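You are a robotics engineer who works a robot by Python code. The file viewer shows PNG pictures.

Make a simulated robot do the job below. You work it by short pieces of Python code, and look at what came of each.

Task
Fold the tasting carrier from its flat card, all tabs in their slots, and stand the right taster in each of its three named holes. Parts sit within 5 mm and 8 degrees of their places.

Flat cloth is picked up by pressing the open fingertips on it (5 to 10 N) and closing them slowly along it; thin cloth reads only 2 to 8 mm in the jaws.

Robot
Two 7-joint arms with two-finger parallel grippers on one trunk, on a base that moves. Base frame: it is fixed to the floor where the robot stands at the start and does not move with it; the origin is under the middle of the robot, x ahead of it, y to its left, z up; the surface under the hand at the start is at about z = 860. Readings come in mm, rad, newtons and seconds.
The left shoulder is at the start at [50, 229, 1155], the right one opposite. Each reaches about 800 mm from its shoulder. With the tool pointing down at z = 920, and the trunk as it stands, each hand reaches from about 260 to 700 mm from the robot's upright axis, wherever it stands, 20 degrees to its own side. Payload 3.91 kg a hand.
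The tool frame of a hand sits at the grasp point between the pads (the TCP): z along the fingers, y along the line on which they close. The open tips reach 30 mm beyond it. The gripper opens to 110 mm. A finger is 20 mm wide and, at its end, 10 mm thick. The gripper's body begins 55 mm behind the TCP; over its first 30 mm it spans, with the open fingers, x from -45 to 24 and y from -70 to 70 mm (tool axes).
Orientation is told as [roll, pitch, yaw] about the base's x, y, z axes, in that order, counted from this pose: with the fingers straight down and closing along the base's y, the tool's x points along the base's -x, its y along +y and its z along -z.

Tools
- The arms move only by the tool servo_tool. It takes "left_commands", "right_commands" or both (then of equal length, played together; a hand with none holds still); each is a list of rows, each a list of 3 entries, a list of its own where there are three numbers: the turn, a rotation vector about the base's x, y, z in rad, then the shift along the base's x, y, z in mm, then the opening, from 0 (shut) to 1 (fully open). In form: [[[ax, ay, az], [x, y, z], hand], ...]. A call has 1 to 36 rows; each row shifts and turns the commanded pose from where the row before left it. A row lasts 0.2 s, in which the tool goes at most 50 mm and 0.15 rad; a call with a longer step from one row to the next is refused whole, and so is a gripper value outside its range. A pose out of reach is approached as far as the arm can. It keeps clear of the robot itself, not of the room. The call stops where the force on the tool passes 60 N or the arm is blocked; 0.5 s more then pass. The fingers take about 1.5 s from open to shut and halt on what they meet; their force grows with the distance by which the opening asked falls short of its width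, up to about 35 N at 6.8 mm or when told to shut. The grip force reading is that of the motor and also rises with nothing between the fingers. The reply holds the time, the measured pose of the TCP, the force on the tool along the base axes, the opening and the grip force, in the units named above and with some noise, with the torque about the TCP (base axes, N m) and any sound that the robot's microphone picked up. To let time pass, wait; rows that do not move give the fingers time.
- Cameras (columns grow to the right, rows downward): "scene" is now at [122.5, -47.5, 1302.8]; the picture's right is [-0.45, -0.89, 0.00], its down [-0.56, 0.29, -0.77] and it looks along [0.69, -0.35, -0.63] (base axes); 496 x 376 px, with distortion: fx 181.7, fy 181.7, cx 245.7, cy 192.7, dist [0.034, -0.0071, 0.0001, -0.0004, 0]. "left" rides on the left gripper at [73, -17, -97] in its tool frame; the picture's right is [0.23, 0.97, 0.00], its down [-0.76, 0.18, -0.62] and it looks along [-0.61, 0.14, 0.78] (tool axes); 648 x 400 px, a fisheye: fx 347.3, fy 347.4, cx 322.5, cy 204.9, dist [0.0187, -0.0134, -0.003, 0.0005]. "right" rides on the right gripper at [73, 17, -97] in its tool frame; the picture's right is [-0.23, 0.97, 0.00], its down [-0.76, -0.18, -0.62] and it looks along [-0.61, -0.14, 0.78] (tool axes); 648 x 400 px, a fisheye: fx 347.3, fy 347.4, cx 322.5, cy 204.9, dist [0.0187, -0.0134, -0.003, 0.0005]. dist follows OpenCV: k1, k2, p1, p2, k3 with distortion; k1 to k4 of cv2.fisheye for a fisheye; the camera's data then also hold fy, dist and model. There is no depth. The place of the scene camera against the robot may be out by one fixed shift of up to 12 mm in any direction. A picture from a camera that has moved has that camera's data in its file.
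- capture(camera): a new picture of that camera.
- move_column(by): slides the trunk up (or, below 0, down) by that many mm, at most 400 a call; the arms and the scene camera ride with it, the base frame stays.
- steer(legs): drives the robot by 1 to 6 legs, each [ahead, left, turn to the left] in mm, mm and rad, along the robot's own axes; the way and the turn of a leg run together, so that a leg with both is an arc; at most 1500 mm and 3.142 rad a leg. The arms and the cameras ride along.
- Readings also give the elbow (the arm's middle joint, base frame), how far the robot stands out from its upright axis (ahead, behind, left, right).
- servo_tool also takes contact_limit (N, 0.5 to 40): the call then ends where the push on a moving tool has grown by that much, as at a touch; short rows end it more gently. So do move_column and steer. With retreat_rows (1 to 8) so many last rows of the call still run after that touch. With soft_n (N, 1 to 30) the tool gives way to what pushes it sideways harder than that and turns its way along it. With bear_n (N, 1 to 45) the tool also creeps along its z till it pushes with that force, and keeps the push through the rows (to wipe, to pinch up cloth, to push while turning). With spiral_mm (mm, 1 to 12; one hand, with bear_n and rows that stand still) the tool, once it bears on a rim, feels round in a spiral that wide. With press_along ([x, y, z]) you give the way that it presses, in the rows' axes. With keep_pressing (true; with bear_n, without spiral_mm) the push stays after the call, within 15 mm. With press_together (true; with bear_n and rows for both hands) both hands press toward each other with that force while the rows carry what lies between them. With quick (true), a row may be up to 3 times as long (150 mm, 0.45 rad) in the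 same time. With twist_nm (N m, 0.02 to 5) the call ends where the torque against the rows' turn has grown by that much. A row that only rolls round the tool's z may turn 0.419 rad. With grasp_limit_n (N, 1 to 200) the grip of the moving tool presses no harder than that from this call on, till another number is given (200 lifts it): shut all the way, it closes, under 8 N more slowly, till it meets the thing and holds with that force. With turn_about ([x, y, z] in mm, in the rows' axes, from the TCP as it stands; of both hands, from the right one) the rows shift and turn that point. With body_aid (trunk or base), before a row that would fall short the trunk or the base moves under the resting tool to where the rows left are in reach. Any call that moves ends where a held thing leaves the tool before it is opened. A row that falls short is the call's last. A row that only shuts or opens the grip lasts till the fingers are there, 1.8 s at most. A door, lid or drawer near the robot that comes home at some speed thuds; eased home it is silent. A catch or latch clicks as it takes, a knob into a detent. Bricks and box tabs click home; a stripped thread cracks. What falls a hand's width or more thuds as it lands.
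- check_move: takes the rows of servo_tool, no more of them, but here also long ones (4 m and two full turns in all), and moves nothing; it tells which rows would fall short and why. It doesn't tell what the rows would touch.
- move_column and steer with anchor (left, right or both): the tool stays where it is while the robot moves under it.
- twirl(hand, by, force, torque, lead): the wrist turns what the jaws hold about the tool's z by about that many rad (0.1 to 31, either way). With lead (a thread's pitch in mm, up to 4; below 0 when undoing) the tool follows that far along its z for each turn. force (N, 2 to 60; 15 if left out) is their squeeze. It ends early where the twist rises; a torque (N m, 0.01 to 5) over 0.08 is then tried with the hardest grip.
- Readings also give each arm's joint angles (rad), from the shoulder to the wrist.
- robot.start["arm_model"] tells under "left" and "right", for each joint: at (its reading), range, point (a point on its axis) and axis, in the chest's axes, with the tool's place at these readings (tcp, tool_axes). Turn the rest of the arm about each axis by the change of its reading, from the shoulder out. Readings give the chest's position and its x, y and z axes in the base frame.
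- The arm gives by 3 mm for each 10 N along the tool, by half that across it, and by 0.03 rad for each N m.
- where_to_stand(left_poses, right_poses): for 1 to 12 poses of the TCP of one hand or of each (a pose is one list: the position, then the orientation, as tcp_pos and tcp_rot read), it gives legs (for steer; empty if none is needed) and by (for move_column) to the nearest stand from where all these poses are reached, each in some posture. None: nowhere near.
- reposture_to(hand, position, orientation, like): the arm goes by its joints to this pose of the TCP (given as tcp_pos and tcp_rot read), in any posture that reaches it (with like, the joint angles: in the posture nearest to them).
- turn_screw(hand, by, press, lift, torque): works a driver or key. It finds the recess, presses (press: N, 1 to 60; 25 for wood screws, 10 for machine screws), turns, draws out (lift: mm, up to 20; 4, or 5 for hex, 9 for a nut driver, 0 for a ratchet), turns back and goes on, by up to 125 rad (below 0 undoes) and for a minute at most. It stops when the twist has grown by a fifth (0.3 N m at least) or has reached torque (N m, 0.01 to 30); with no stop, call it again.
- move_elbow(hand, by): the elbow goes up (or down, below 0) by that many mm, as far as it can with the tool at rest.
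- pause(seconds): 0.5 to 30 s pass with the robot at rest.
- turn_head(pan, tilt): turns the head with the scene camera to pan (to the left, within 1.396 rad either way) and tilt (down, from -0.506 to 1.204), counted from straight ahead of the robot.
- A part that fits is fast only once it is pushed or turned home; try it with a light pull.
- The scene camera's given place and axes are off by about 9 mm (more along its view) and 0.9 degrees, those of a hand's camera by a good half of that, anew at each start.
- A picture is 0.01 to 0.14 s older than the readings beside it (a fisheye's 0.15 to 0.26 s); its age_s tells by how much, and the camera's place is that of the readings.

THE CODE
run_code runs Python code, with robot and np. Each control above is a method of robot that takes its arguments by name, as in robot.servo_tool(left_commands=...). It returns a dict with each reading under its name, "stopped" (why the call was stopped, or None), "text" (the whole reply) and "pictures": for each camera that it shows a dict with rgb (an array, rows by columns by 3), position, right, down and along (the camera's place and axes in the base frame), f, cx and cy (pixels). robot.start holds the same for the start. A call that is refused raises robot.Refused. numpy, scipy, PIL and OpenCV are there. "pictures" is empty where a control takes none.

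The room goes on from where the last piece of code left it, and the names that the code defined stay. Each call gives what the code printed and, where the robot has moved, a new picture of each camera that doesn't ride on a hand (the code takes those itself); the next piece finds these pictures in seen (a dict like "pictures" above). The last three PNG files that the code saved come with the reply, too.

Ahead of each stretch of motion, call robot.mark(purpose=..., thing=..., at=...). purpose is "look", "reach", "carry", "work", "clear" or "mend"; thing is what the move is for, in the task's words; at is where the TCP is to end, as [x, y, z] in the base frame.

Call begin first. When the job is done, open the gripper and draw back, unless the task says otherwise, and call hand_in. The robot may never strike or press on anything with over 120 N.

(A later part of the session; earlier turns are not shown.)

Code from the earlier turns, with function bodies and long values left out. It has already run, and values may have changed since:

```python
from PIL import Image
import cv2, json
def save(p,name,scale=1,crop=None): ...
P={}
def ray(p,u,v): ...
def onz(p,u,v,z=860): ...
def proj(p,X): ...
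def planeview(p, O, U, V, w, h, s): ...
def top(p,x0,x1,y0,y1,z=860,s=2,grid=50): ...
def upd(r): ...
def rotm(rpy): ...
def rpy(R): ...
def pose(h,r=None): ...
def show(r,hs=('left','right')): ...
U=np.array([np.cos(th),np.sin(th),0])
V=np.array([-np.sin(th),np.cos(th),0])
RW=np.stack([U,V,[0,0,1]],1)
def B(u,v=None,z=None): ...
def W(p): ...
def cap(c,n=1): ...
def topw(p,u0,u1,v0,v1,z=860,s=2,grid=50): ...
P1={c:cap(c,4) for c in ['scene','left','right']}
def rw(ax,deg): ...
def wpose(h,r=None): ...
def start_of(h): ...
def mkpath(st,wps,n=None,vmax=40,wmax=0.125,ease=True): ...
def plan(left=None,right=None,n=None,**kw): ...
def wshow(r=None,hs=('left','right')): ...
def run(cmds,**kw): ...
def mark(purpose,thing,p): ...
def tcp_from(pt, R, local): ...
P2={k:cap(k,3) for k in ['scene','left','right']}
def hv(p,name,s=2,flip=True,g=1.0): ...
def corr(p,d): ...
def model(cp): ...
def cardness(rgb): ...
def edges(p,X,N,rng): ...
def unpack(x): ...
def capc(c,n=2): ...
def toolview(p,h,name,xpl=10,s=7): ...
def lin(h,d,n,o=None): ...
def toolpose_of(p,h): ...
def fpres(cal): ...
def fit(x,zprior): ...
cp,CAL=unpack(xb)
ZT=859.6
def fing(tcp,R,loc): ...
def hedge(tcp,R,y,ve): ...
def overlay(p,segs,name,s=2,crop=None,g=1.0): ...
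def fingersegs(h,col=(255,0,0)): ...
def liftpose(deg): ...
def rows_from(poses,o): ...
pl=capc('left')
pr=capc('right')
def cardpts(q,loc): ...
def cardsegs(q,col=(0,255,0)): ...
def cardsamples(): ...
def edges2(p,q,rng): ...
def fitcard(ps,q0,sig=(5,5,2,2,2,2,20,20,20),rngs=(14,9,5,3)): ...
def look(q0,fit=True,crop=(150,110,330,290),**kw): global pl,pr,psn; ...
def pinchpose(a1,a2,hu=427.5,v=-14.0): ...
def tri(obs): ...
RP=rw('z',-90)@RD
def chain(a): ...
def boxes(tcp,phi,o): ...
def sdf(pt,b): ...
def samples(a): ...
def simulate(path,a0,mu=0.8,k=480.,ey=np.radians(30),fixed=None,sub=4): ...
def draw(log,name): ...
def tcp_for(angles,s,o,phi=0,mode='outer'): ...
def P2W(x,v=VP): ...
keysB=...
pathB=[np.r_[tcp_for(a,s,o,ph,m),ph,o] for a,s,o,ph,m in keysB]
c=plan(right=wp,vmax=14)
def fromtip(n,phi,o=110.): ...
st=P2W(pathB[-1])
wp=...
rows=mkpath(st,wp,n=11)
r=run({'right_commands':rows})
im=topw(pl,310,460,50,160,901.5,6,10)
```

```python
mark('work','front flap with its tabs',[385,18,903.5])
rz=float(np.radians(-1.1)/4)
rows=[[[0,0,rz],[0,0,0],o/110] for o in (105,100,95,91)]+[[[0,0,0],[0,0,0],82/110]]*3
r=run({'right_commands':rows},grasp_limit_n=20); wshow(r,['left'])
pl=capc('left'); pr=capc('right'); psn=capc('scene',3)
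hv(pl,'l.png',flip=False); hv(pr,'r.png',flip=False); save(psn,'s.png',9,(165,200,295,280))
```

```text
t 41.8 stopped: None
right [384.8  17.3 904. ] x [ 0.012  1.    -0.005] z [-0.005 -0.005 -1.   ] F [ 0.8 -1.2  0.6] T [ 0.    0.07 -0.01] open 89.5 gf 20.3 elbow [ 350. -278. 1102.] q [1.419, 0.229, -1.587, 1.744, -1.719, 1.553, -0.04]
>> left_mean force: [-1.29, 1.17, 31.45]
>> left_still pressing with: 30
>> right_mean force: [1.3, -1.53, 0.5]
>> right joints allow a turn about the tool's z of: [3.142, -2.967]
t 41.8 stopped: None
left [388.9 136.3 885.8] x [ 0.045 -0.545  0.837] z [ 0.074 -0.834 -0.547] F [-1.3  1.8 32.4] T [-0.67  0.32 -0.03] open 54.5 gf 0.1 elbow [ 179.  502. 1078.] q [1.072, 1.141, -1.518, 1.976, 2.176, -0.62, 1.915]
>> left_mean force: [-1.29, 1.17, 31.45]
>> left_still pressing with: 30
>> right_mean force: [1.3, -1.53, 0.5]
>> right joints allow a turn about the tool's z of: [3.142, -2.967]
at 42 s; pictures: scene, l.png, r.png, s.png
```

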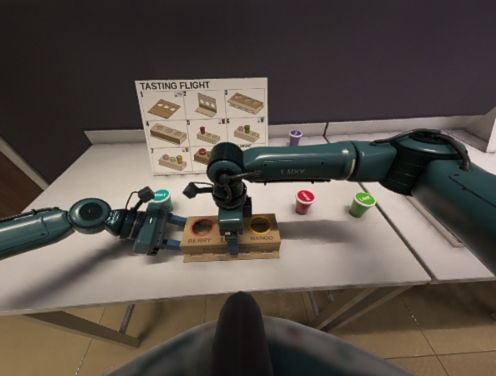

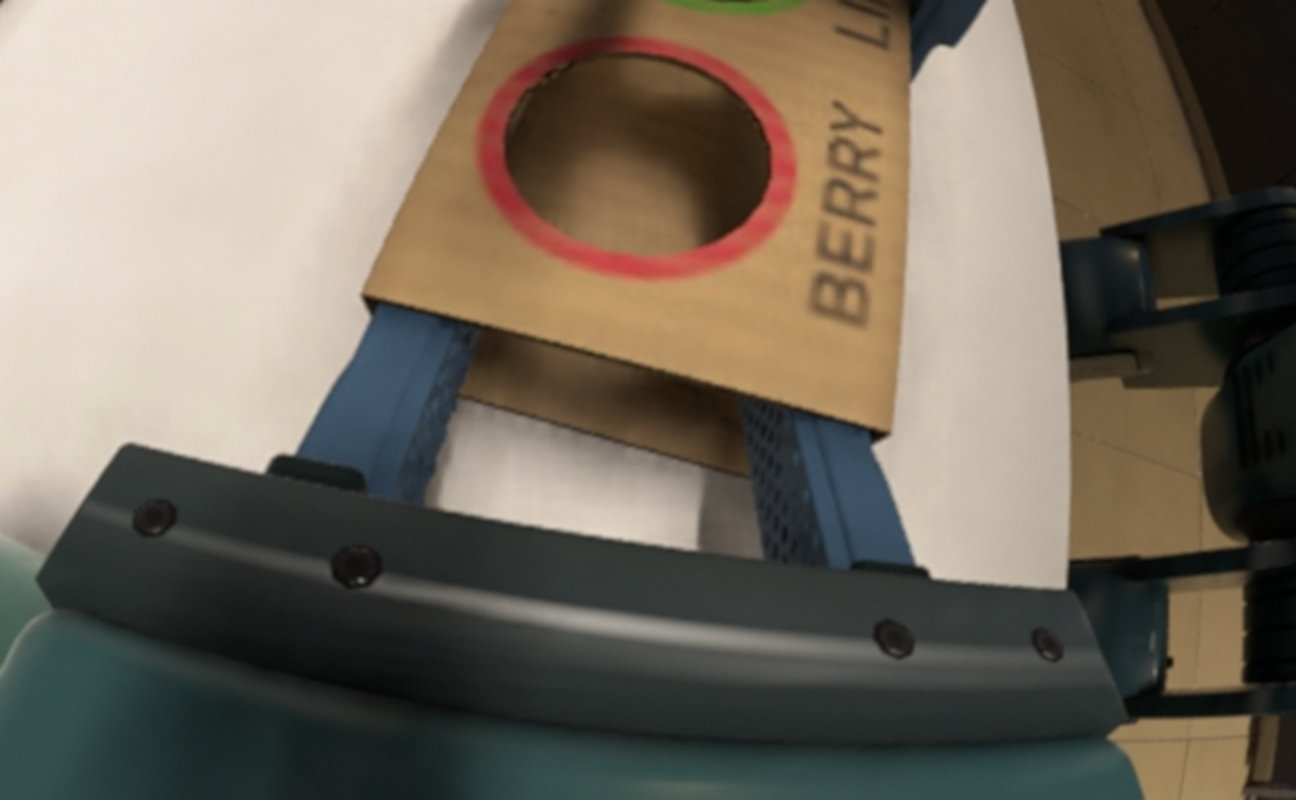

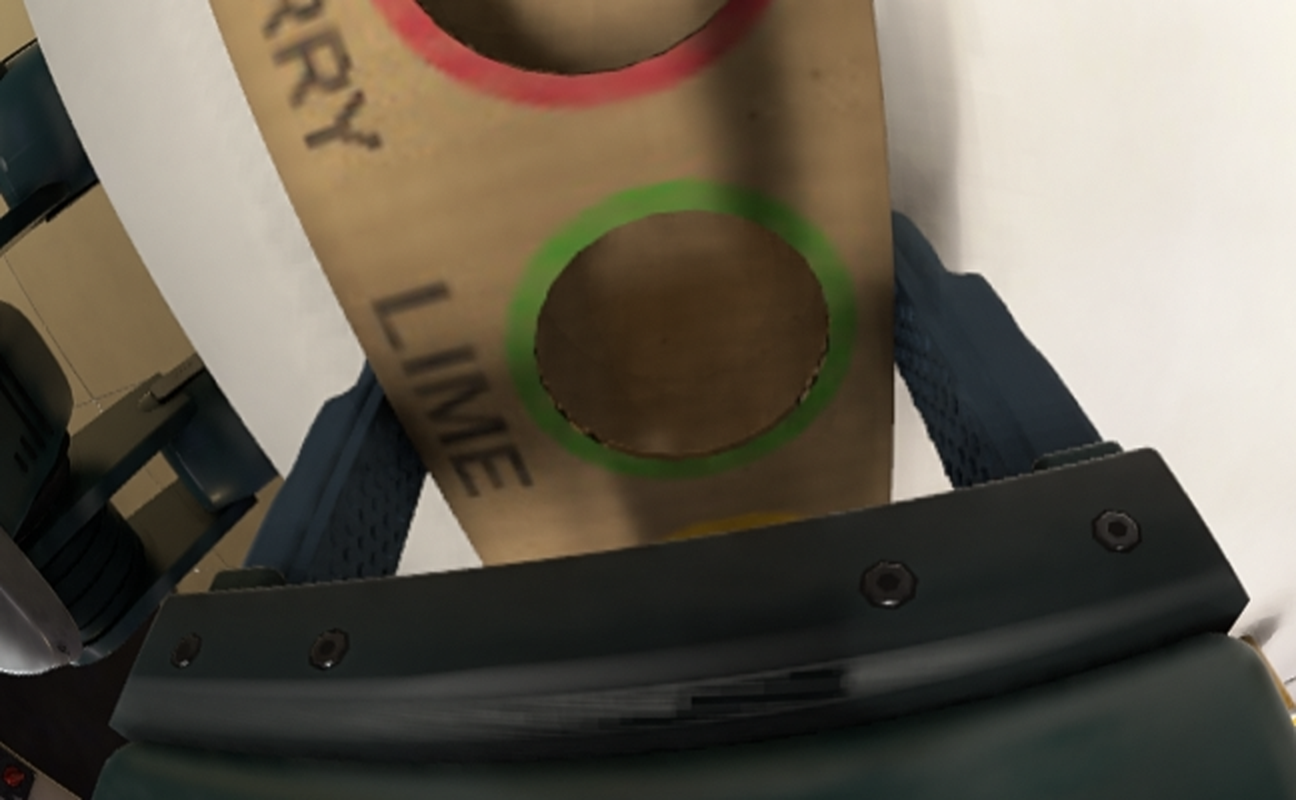

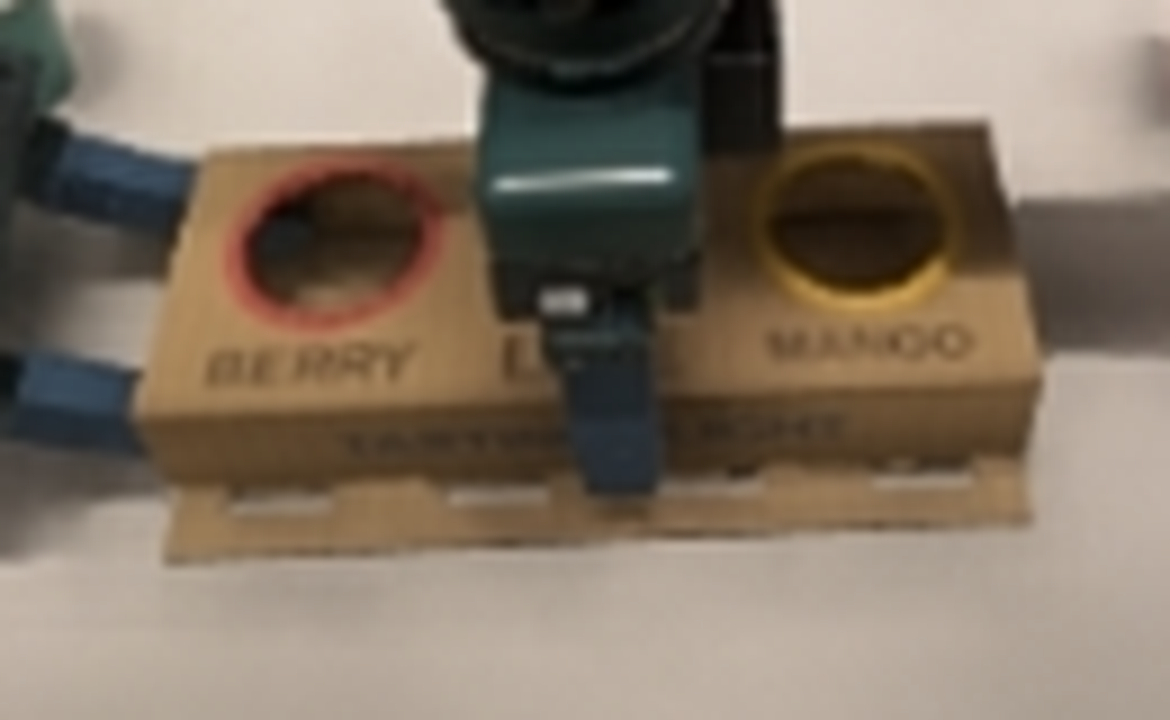

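```python
mark('clear','floor panel of the card',[378,222,946])
r=run({'left_commands':[[[0,0,0],[0,0,0],0.5]]*2},bear_n=1.5,press_along=[0,0,-1])
wshow(r,['right'])
```

```text
t 42.7 stopped: None
left [387.6 136.6 888. ] x [ 0.047 -0.563  0.825] z [ 0.071 -0.822 -0.565] F [ 2.9 -0.9  5.4] T [-0.13  0.07  0.02] open 54.8 gf 0.0 elbow [ 179.  506. 1082.] q [1.094, 1.147, -1.532, 1.991, 2.135, -0.623, 1.967]
>> left_mean force: [0.87, -0.78, 12.98]
>> right_mean force: [-1.04, -2.48, 1.77]
>> left joints allow a turn about the tool's z of: [5.061, -1.571]
t 42.7 stopped: None
right [384.9  17.7 904.2] x [ 0.012  1.    -0.003] z [-0.007 -0.003 -1.   ] F [-0.7 -2.4  1.5] T [0.02 0.15 0.05] open 89.5 gf 20.5 elbow [ 350. -278. 1102.] q [1.421, 0.229, -1.585, 1.745, -1.716, 1.555, -0.04]
>> left_mean force: [0.87, -0.78, 12.98]
>> right_mean force: [-1.04, -2.48, 1.77]
>> left joints allow a turn about the tool's z of: [5.061, -1.571]
at 43 s; pictures: scene
```

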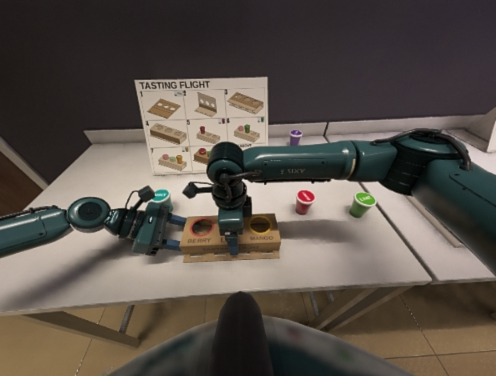

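```python
ds=[[0,1.5,1.8],[-0.4,5,2.8],[-0.9,11,6],[-1.6,19,10.5],[-2,23,15],[-1.6,17,13],[-0.7,8,8]]
rows=[[[0,0,0],[float(x) for x in RW@np.array(d,float)],0.5] for d in ds]
r=run({'left_commands':rows}); wshow(r,['right'])
pl=capc('left'); pr=capc('right'); psn=capc('scene',3)
hv(pl,'l.png',flip=False); hv(pr,'r.png',flip=False); save(psn,'s.png',9,(165,200,295,280))
```

```text
t 44.4 stopped: None
left [380.5 221.8 941.1] x [ 0.047 -0.572  0.819] z [ 0.068 -0.816 -0.574] F [-0.7  0.6 -0.5] T [-0.02 -0.02  0.03] open 55.1 gf 0.0 elbow [ 118.  532. 1118.] q [1.115, 1.393, -1.403, 1.998, 2.334, -0.869, 1.812]
>> left joints allow a turn about the tool's z of: [4.887, -1.222]
t 44.4 stopped: None
right [387.   19.  903.6] x [ 0.015  1.    -0.004] z [-0.004 -0.004 -1.   ] F [-0.1 -0.   1.5] T [-0.01  0.04  0.  ] open 89.5 gf 20.4 elbow [ 355. -279. 1102.] q [1.421, 0.229, -1.585, 1.745, -1.719, 1.553, -0.038]
>> left joints allow a turn about the tool's z of: [4.887, -1.222]
at 44 s; pictures: scene, l.png, r.png, s.png
```

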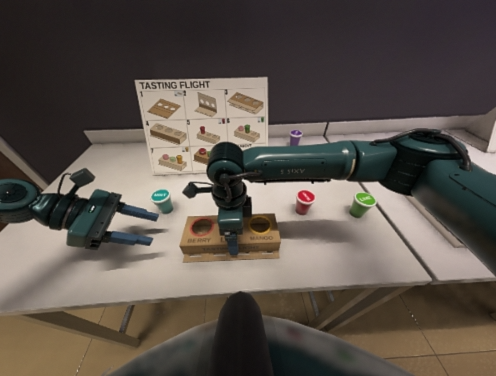

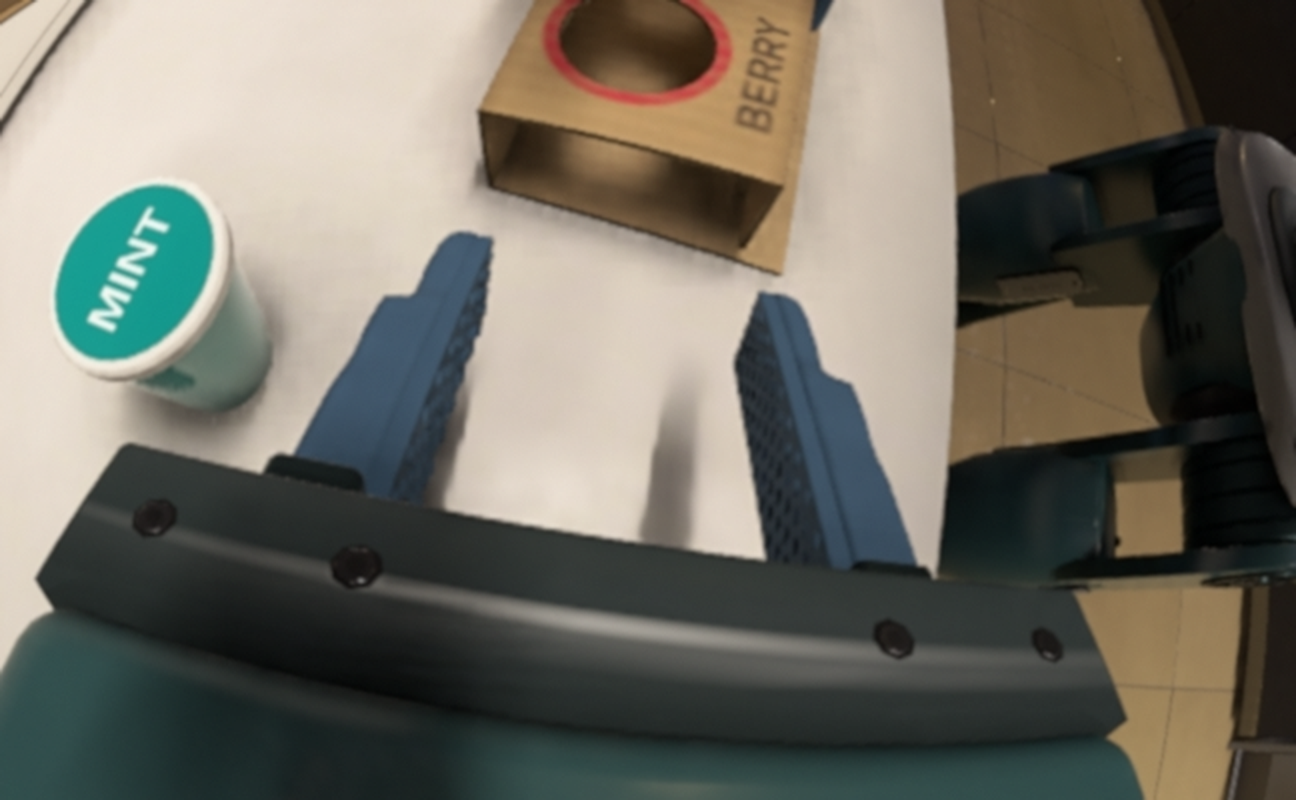

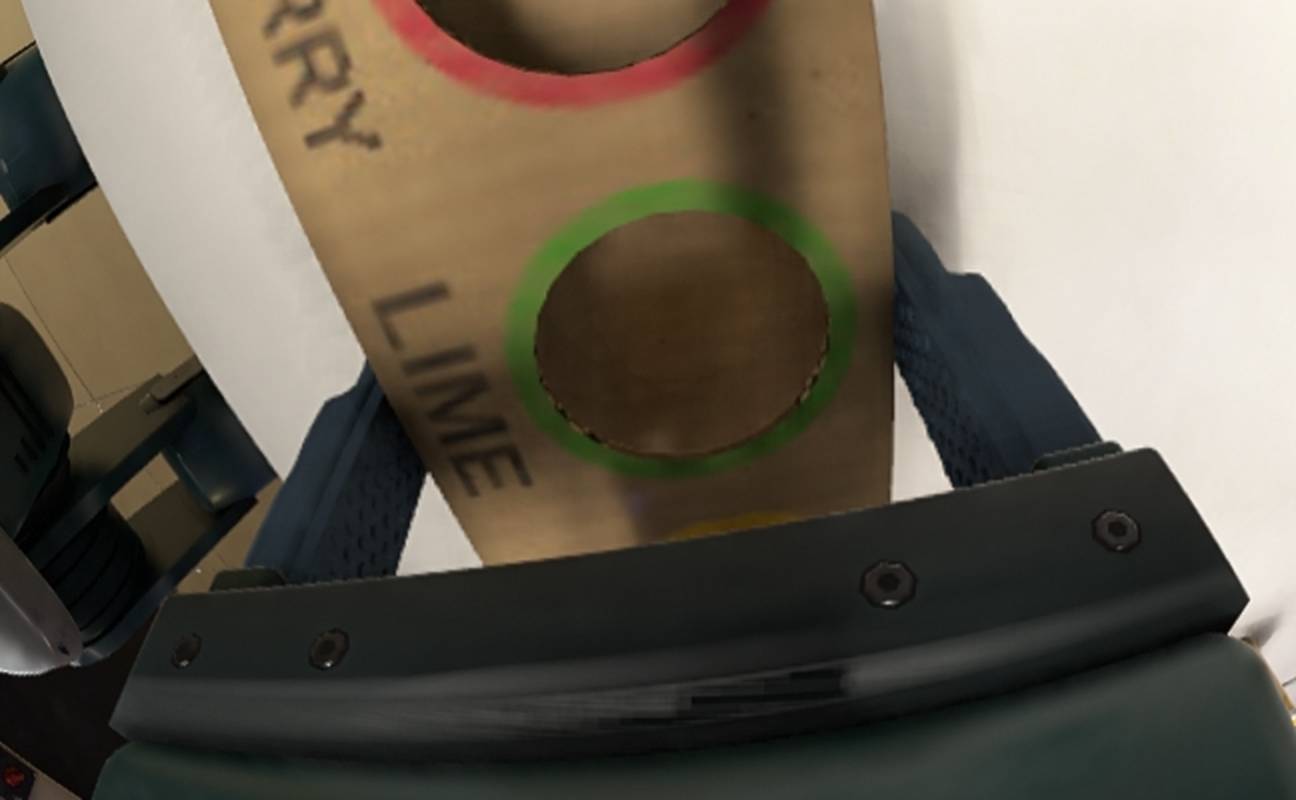

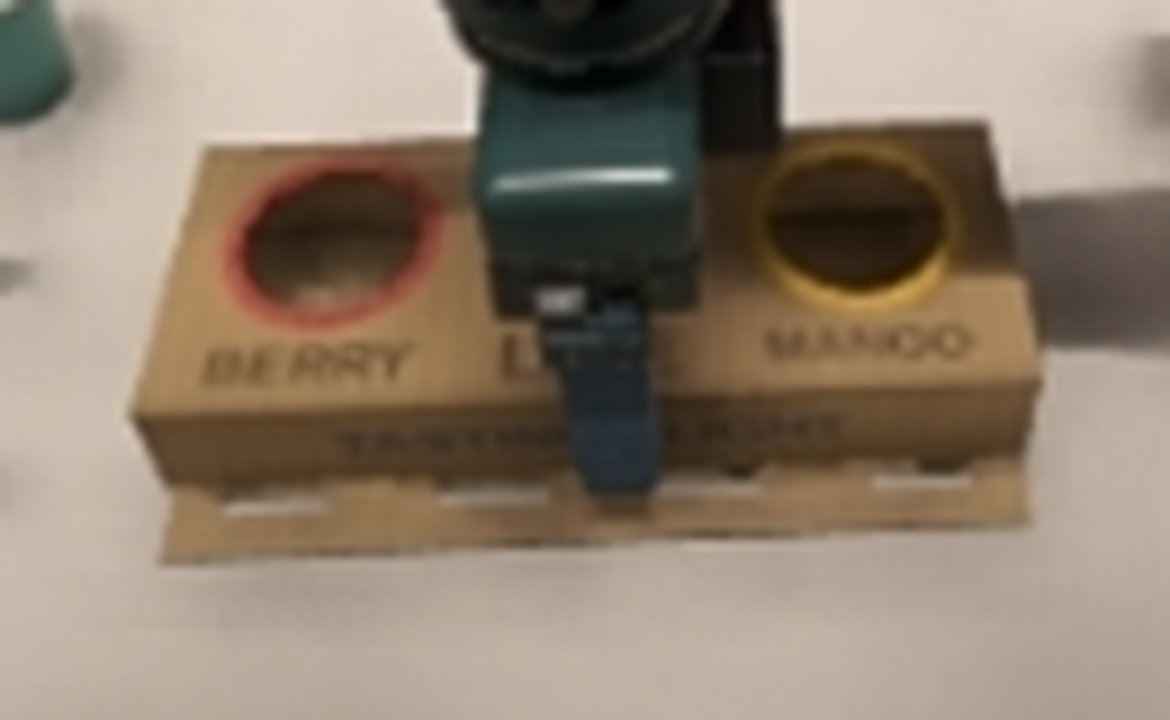

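```python
def endview(p,name,v=138,u0=315,u1=445,z0=848,z1=915,s=10):
    im=planeview(p,B(u1,v,z1),-U,[0,0,-1],u1-u0,z1-z0,s).copy()
    im=(255*(im/255.)**0.7).astype(np.uint8)
    for u in range(int(np.ceil(u0/10))*10,u1+1,10):
        cv2.putText(im,str(u),(int((u1-u)*s)-12,12),0,0.4,(0,0,255),1)
        for z in range(850,z1,10): cv2.drawMarker(im,(int((u1-u)*s),int((z1-z)*s)),(0,0,255),cv2.MARKER_CROSS,5,1)
    for z in range(850,z1,10): cv2.putText(im,str(z),(2,int((z1-z)*s)+4),0,0.4,(0,0,255),1)
    Image.fromarray(im).save(name)
pl=capc('left',6); endview(pl,'l.png')
```

```text
at 44 s; pictures: l.png
```

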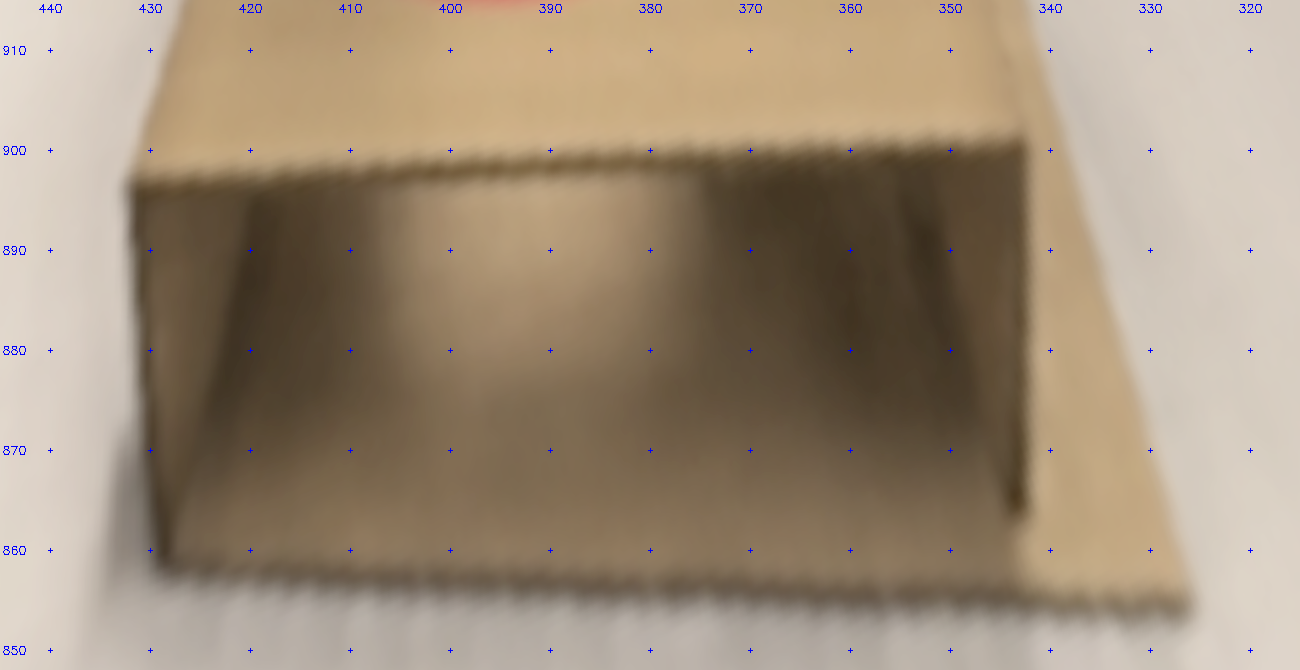

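```python
def endview(p,name,v=137.0,yaw=-1.3,u0=315,u1=445,z0=848,z1=915,s=10):
    D=rw('z',yaw)@U
    im=planeview(p,B(u1,v,z1)+V*np.sin(np.radians(yaw))*(u1-428),-D,[0,0,-1],u1-u0,z1-z0,s).copy()
    im=(255*(im/255.)**0.7).astype(np.uint8)
    for u in range(int(np.ceil(u0/10))*10,u1+1,10):
        cv2.putText(im,str(u),(int((u1-u)*s)-12,12),0,0.4,(0,0,255),1)
        for z in range(850,z1,10): cv2.drawMarker(im,(int((u1-u)*s),int((z1-z)*s)),(0,0,255),cv2.MARKER_CROSS,5,1)
    for z in range(850,z1,10): cv2.putText(im,str(z),(2,int((z1-z)*s)+4),0,0.4,(0,0,255),1)
    Image.fromarray(im).save(name)
endview(pl,'a.png',138.5)
mark('work','tabs into their slots',[383.5,18,896])
o=82/110
def rws(ds,o): return [[[0,0,0],[float(x) for x in RW@np.array(d,float)],o] for d in ds]
r=run({'right_commands':rws([[0,0,-1],[-0.5,0,-2],[-1.5,0,-2],[-1.8,0,-1.2],[0,0,0],[0,0,0]],o)},grasp_limit_n=13)
pl=capc('left',5); psn=capc('scene',3); endview(pl,'l.png',138.5); save(psn,'s.png',9,(165,200,295,280))
```

```text
t 45.7 stopped: None
right [383.9  18.2 902.1] x [ 0.016  1.    -0.003] z [ 0.015 -0.003 -1.   ] F [ 1.7  0.2 10.5] T [-0.06 -0.39  0.01] open 89.7 gf 14.3 elbow [ 353. -279. 1103.] q [1.419, 0.23, -1.592, 1.766, -1.74, 1.548, -0.017]
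>> left_mean force: [0.06, -0.2, -0.09]
>> right_mean force: [2.29, 0.26, 11.55]
>> right joints allow a turn about the tool's z of: [3.142, -2.967]
at 46 s; pictures: scene, a.png, l.png, s.png
```

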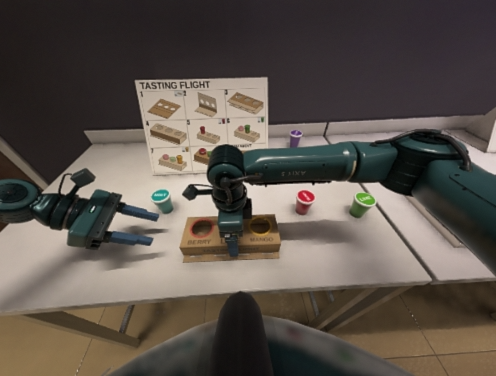

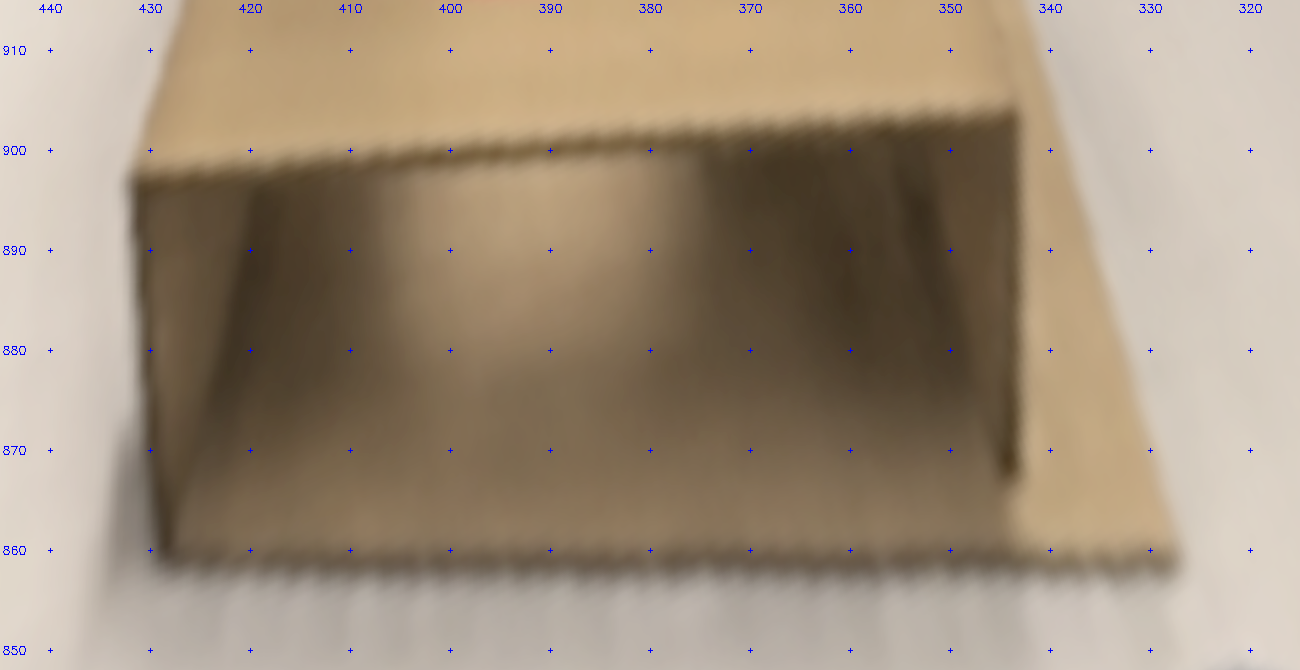

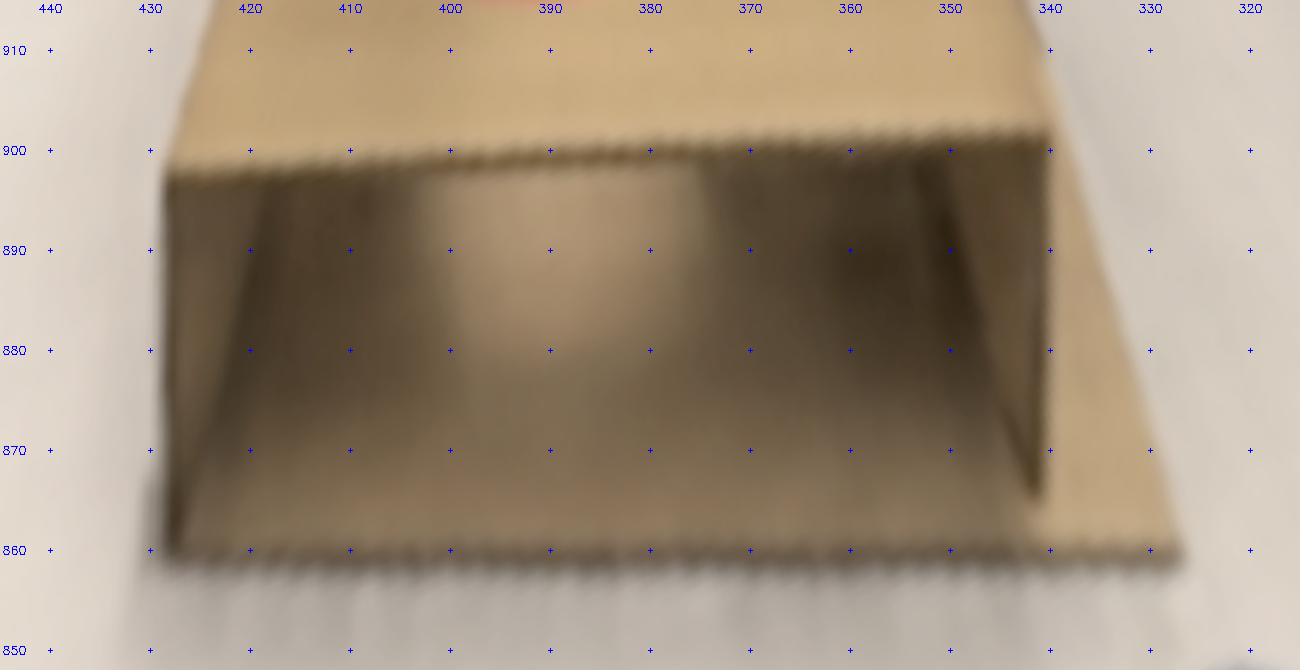

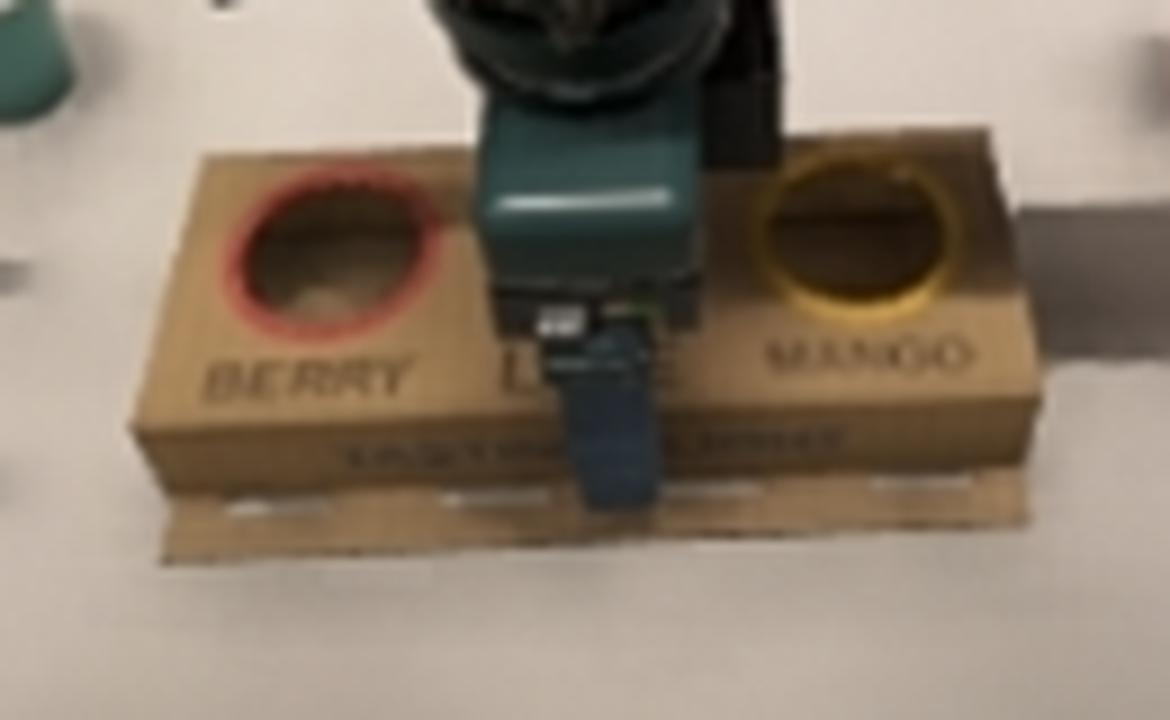

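```python
r=run({'right_commands':rws([[-1.2,0,-0.8],[-0.7,0,-1.5],[-0.2,0,-2],[0,0,-2],[0,0,-1],[0,0,0],[0,0,0]],o)})
pl=capc('left',5); psn=capc('scene',3); endview(pl,'l.png',138.5); save(psn,'s.png',9,(165,200,295,280))
```

```text
t 47.2 stopped: None
right [381.8  18.  897.2] x [0.018 1.    0.002] z [ 0.017  0.002 -1.   ] F [ 1.7 -1.8 17.1] T [-0.02 -0.52 -0.06] open 90.2 gf 14.1 elbow [ 351. -280. 1101.] q [1.41, 0.234, -1.597, 1.772, -1.752, 1.538, -0.01]
>> left_mean force: [0.28, 0.27, 0.02]
>> right_mean force: [2.11, -1.71, 17.25]
>> right joints allow a turn about the tool's z of: [3.142, -2.967]
>> heard: click, click, click, click
at 47 s; pictures: scene, l.png, s.png
```

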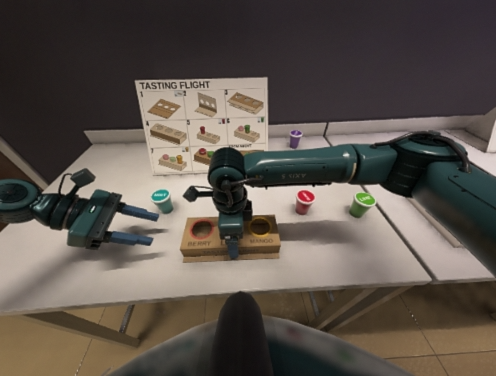

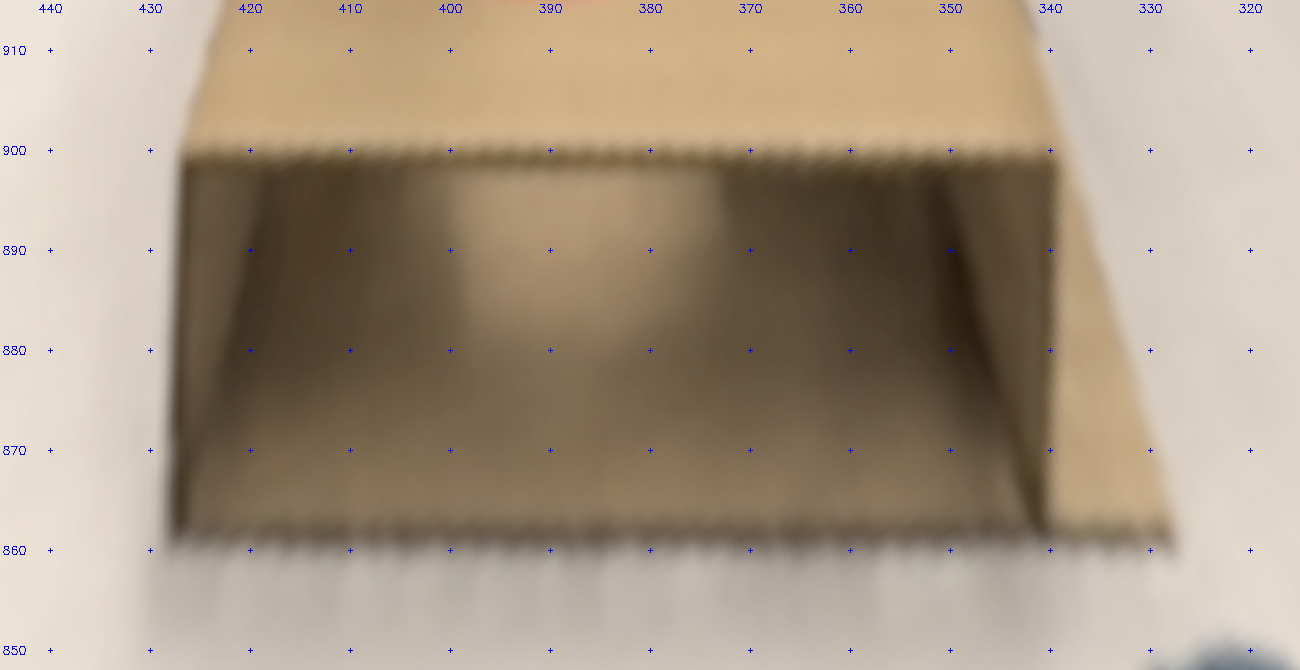

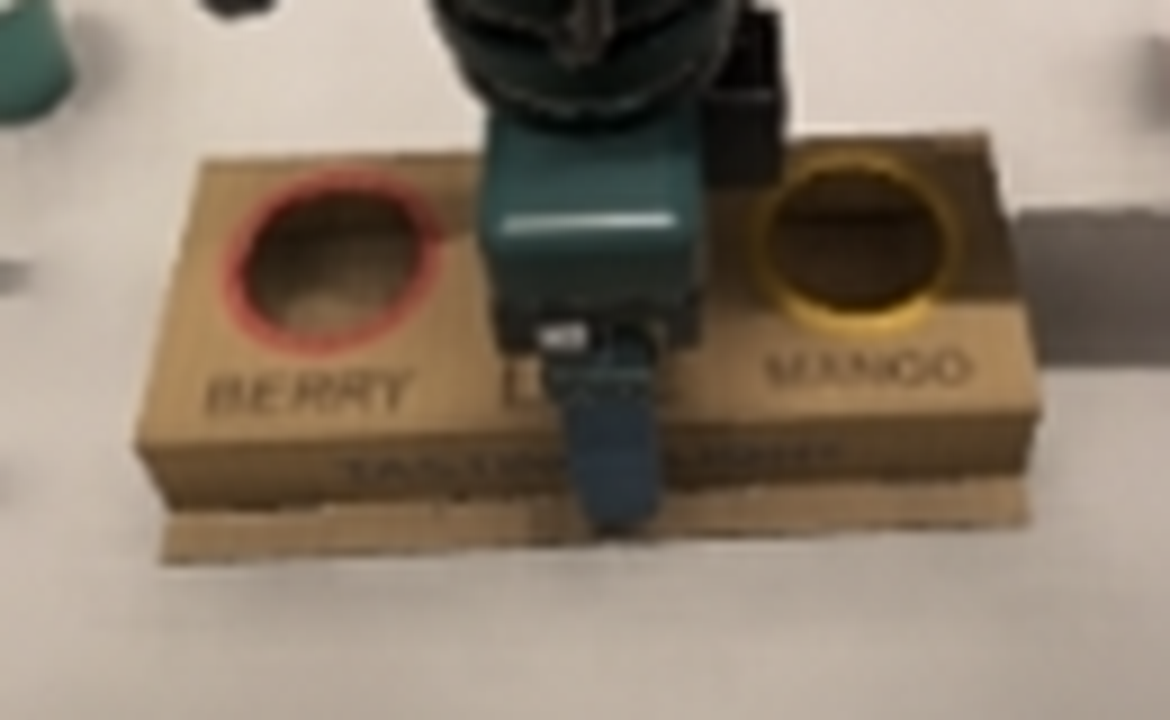

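```python
mark('clear','folded carrier',[383,18,905])
r=run({'right_commands':rws([[0.3,0,3],[0.4,0,3]],o)+rws([[0,0,0.3]],93/110)+rws([[0,0,1]],102/110)+rws([[0,0,3]],108/110)})
pl=capc('left',5); psn=capc('scene',3); endview(pl,'l.png',138.5); save(psn,'s.png',9,(165,200,295,280))
```

```text
t 49.3 stopped: None
right [378.4  17.7 900.5] x [ 0.017  1.    -0.003] z [-0.002 -0.003 -1.   ] F [0.  0.  0.3] T [-0.01 -0.02 -0.01] open 107.9 gf 0.1 elbow [ 351. -282. 1103.] q [1.414, 0.234, -1.592, 1.777, -1.731, 1.548, -0.007]
>> right joints allow a turn about the tool's z of: [3.142, -2.967]
at 49 s; pictures: scene, l.png, s.png
```

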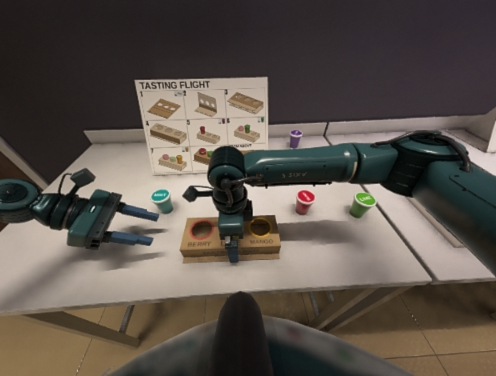

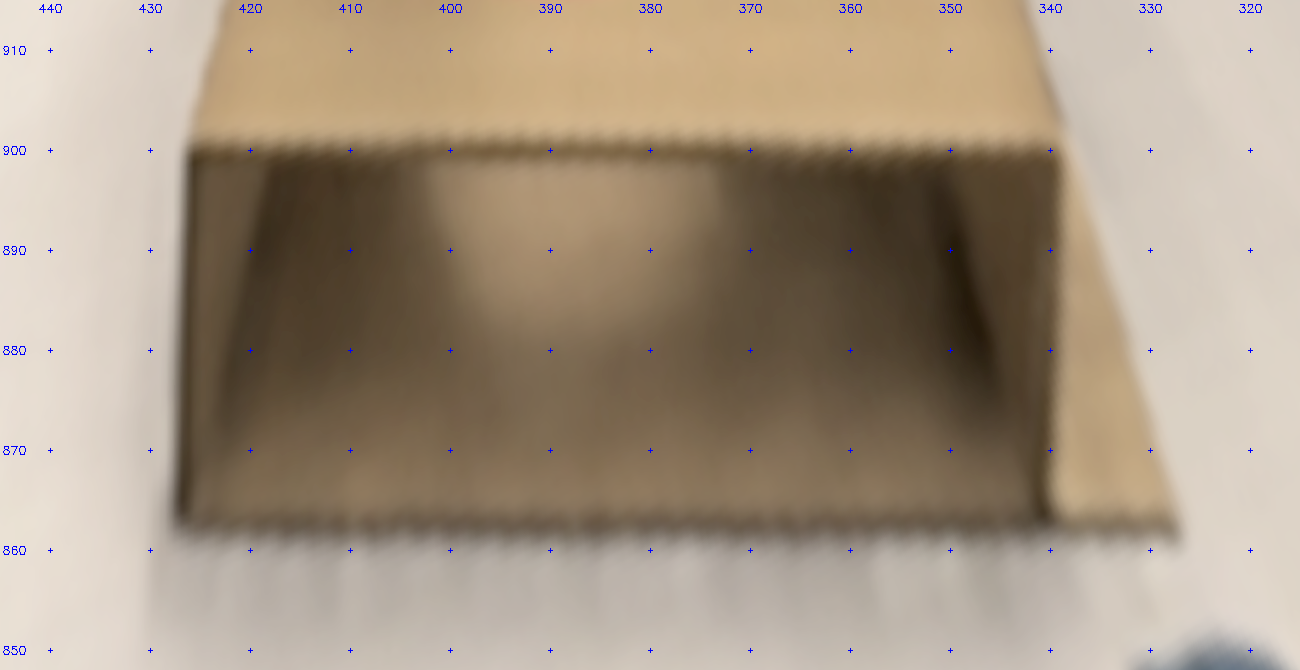

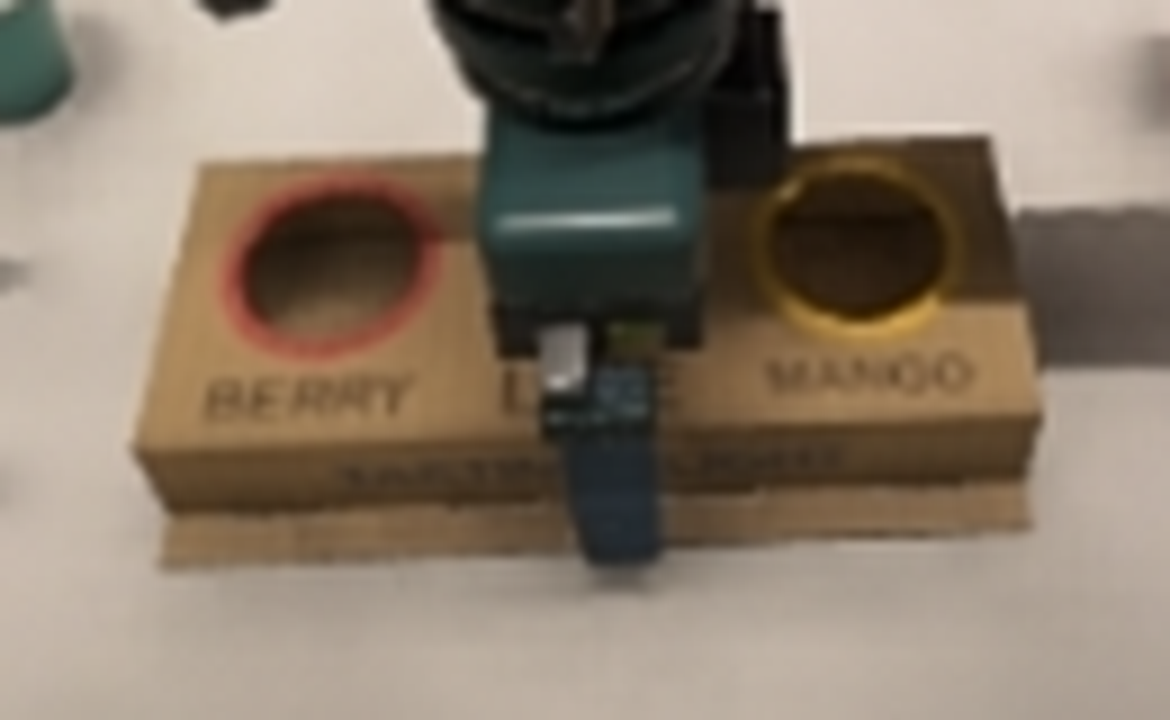

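```python
L1c=corr(P1['left'],CAL['left']); L0c=corr(P['left'],CAL['left']); R0c=corr(P['right'],CAL['right']); R2c=corr(P2['right'],CAL['right']); S1c=corr(P1['scene'],CAL['scene']); S2c=corr(P2['scene'],CAL['scene']); S0c=corr(P['scene'],CAL['scene'])
fl=lambda a,b:(647-(a/2-0.25),399-(b/2-0.25)); nf=lambda a,b:(a/2-0.25,b/2-0.25)
berry=tri([(L1c,fl(967,638)),(L0c,nf(49,264)),(S2c,(60+980/4-.4,80+470/4-.4)),(S0c,(110+674/4-.4,80+388/4-.4))]); print('berry',berry)
lime=tri([(L1c,fl(1203,694)),(R0c,nf(453,526)),(S2c,(60+1214/4-.4,80+480/4-.4)),(S0c,(110+837/4-.4,80+376/4-.4))]); print('lime',lime)
for z in (915,920,925): print('mango',z,W(onz(S2c,60+1028/4-.4,80+300/4-.4,z)),W(onz(S0c,110+688/4-.4,80+276/4-.4,z)))
def cupsegs(c,z0=ZT,H=60,r0=16,r1=22,rl=25,hl=4,col=(0,0,255)):
    out=[]; t=np.linspace(0,2*np.pi,25)
    for z,rr in ((z0,r0),(z0+H-hl,rl),(z0+H,rl)):
        for a,b in zip(t[:-1],t[1:]): out.append(([c[0]+rr*np.cos(a),c[1]+rr*np.sin(a),z],[c[0]+rr*np.cos(b),c[1]+rr*np.sin(b),z],col))
    return out
sg=cupsegs(berry,H=berry[2]-ZT)+cupsegs(lime,H=lime[2]-ZT)
overlay(R2c,sg,'r.png',6,(0,30,130,170)); overlay(L1c,sg,'l.png',5,(0,10,230,120)); overlay(R0c,sg,'s.png',6,(190,200,390,290))
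```

```text
berry [ 467.25778175 -181.94833511  921.00936373]
lime [ 447.63612882 -334.64831462  920.444734  ]
mango 915 [ 681.33476495 -289.12953309  915.        ] [ 681.74075517 -289.45554068  915.        ]
mango 920 [ 673.96936234 -285.28834609  920.        ] [ 672.44189981 -284.78171937  920.        ]
mango 925 [ 666.60395973 -281.44715909  925.        ] [ 663.14304446 -280.10789806  925.        ]
at 49 s; pictures: r.png, l.png, s.png
```

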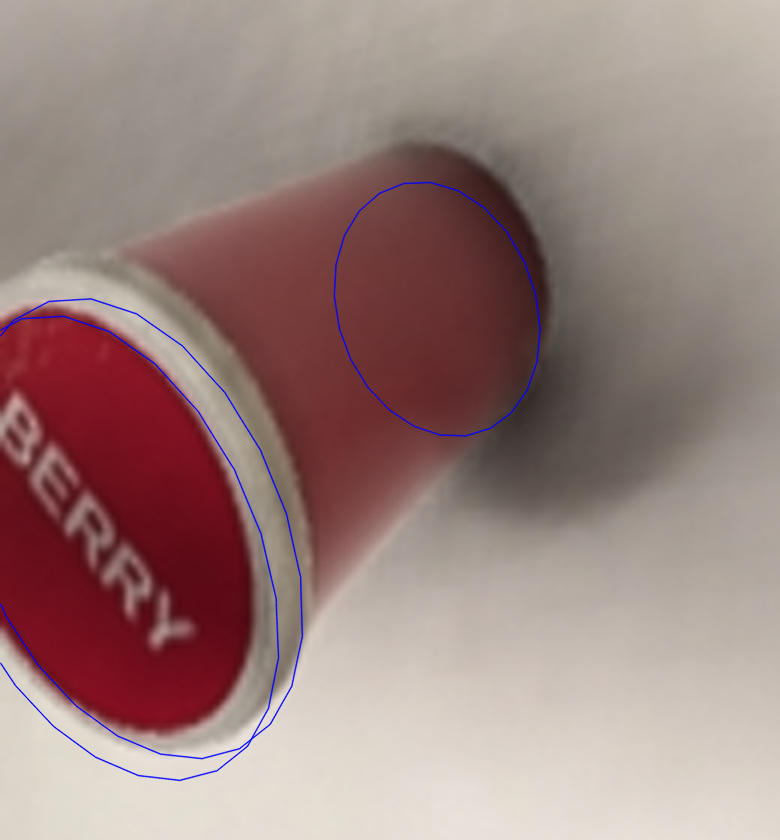

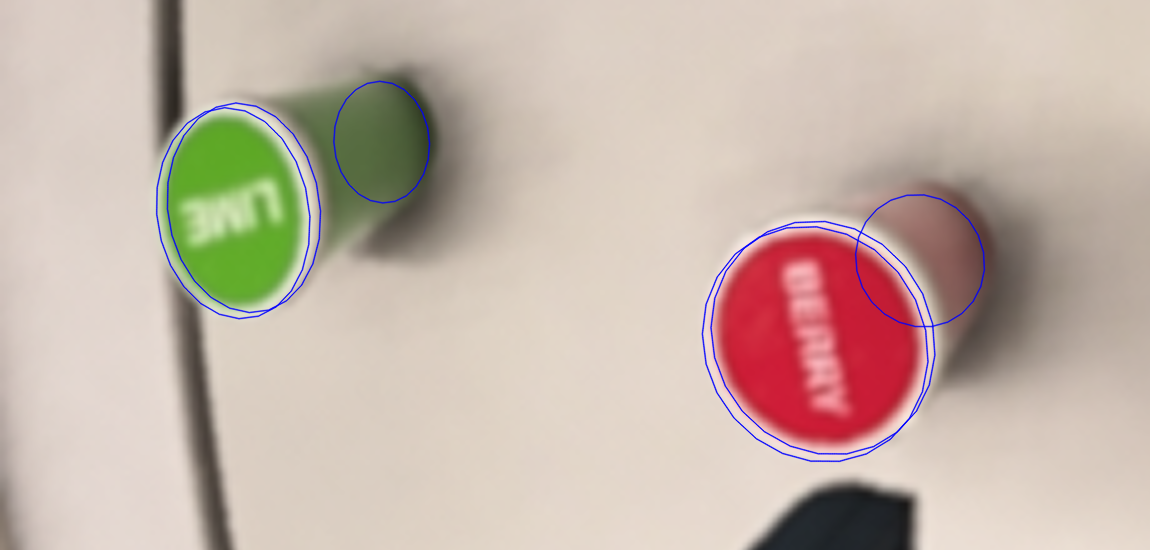

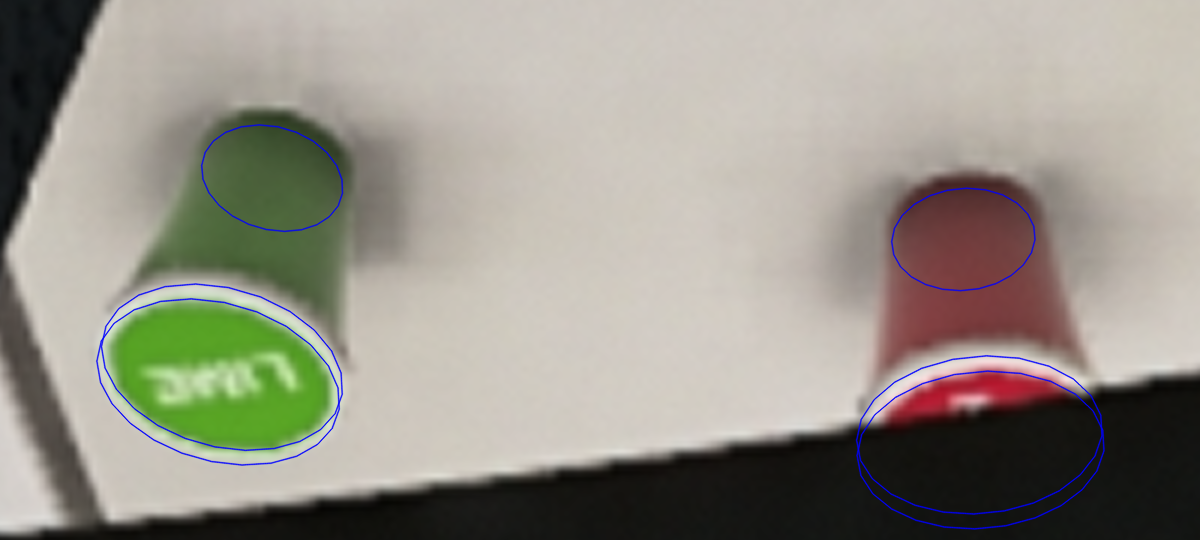

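```python
mark('reach','BERRY taster',[464.5,-182,937])
c=plan(right=[([380,14,945],RP,0.95),([410,-70,982],RP,0.85),([464.5,-182,972],RP,0.76)])
print(robot.check_move(**c)['text'])
r=run(c)
pr=capc('right',3); psn=capc('scene',3)
overlay(pr,cupsegs([464.5,-182],H=60,r0=17,rl=26.5)+fingersegs('right'),'r.png',2)
Image.fromarray(topw(pr,420,510,-230,-130,919.6,8,10)).save('l.png'); save(psn,'s.png',9,(165,200,295,280))
```

```text
every row is in reach
t 51.5 stopped: None
right [ 466.9 -182.1  971.4] x [-0.003  1.     0.004] z [-0.003  0.004 -1.   ] F [-0.4 -0.4 -1. ] T [-0.03 -0.01  0.02] open 83.6 gf 0.0 elbow [ 288. -428. 1137.] q [1.506, 0.749, -1.449, 1.758, -1.599, 1.655, -0.565]
>> right joints allow a turn about the tool's z of: [3.491, -2.443]
at 52 s; pictures: scene, r.png, l.png, s.png
```

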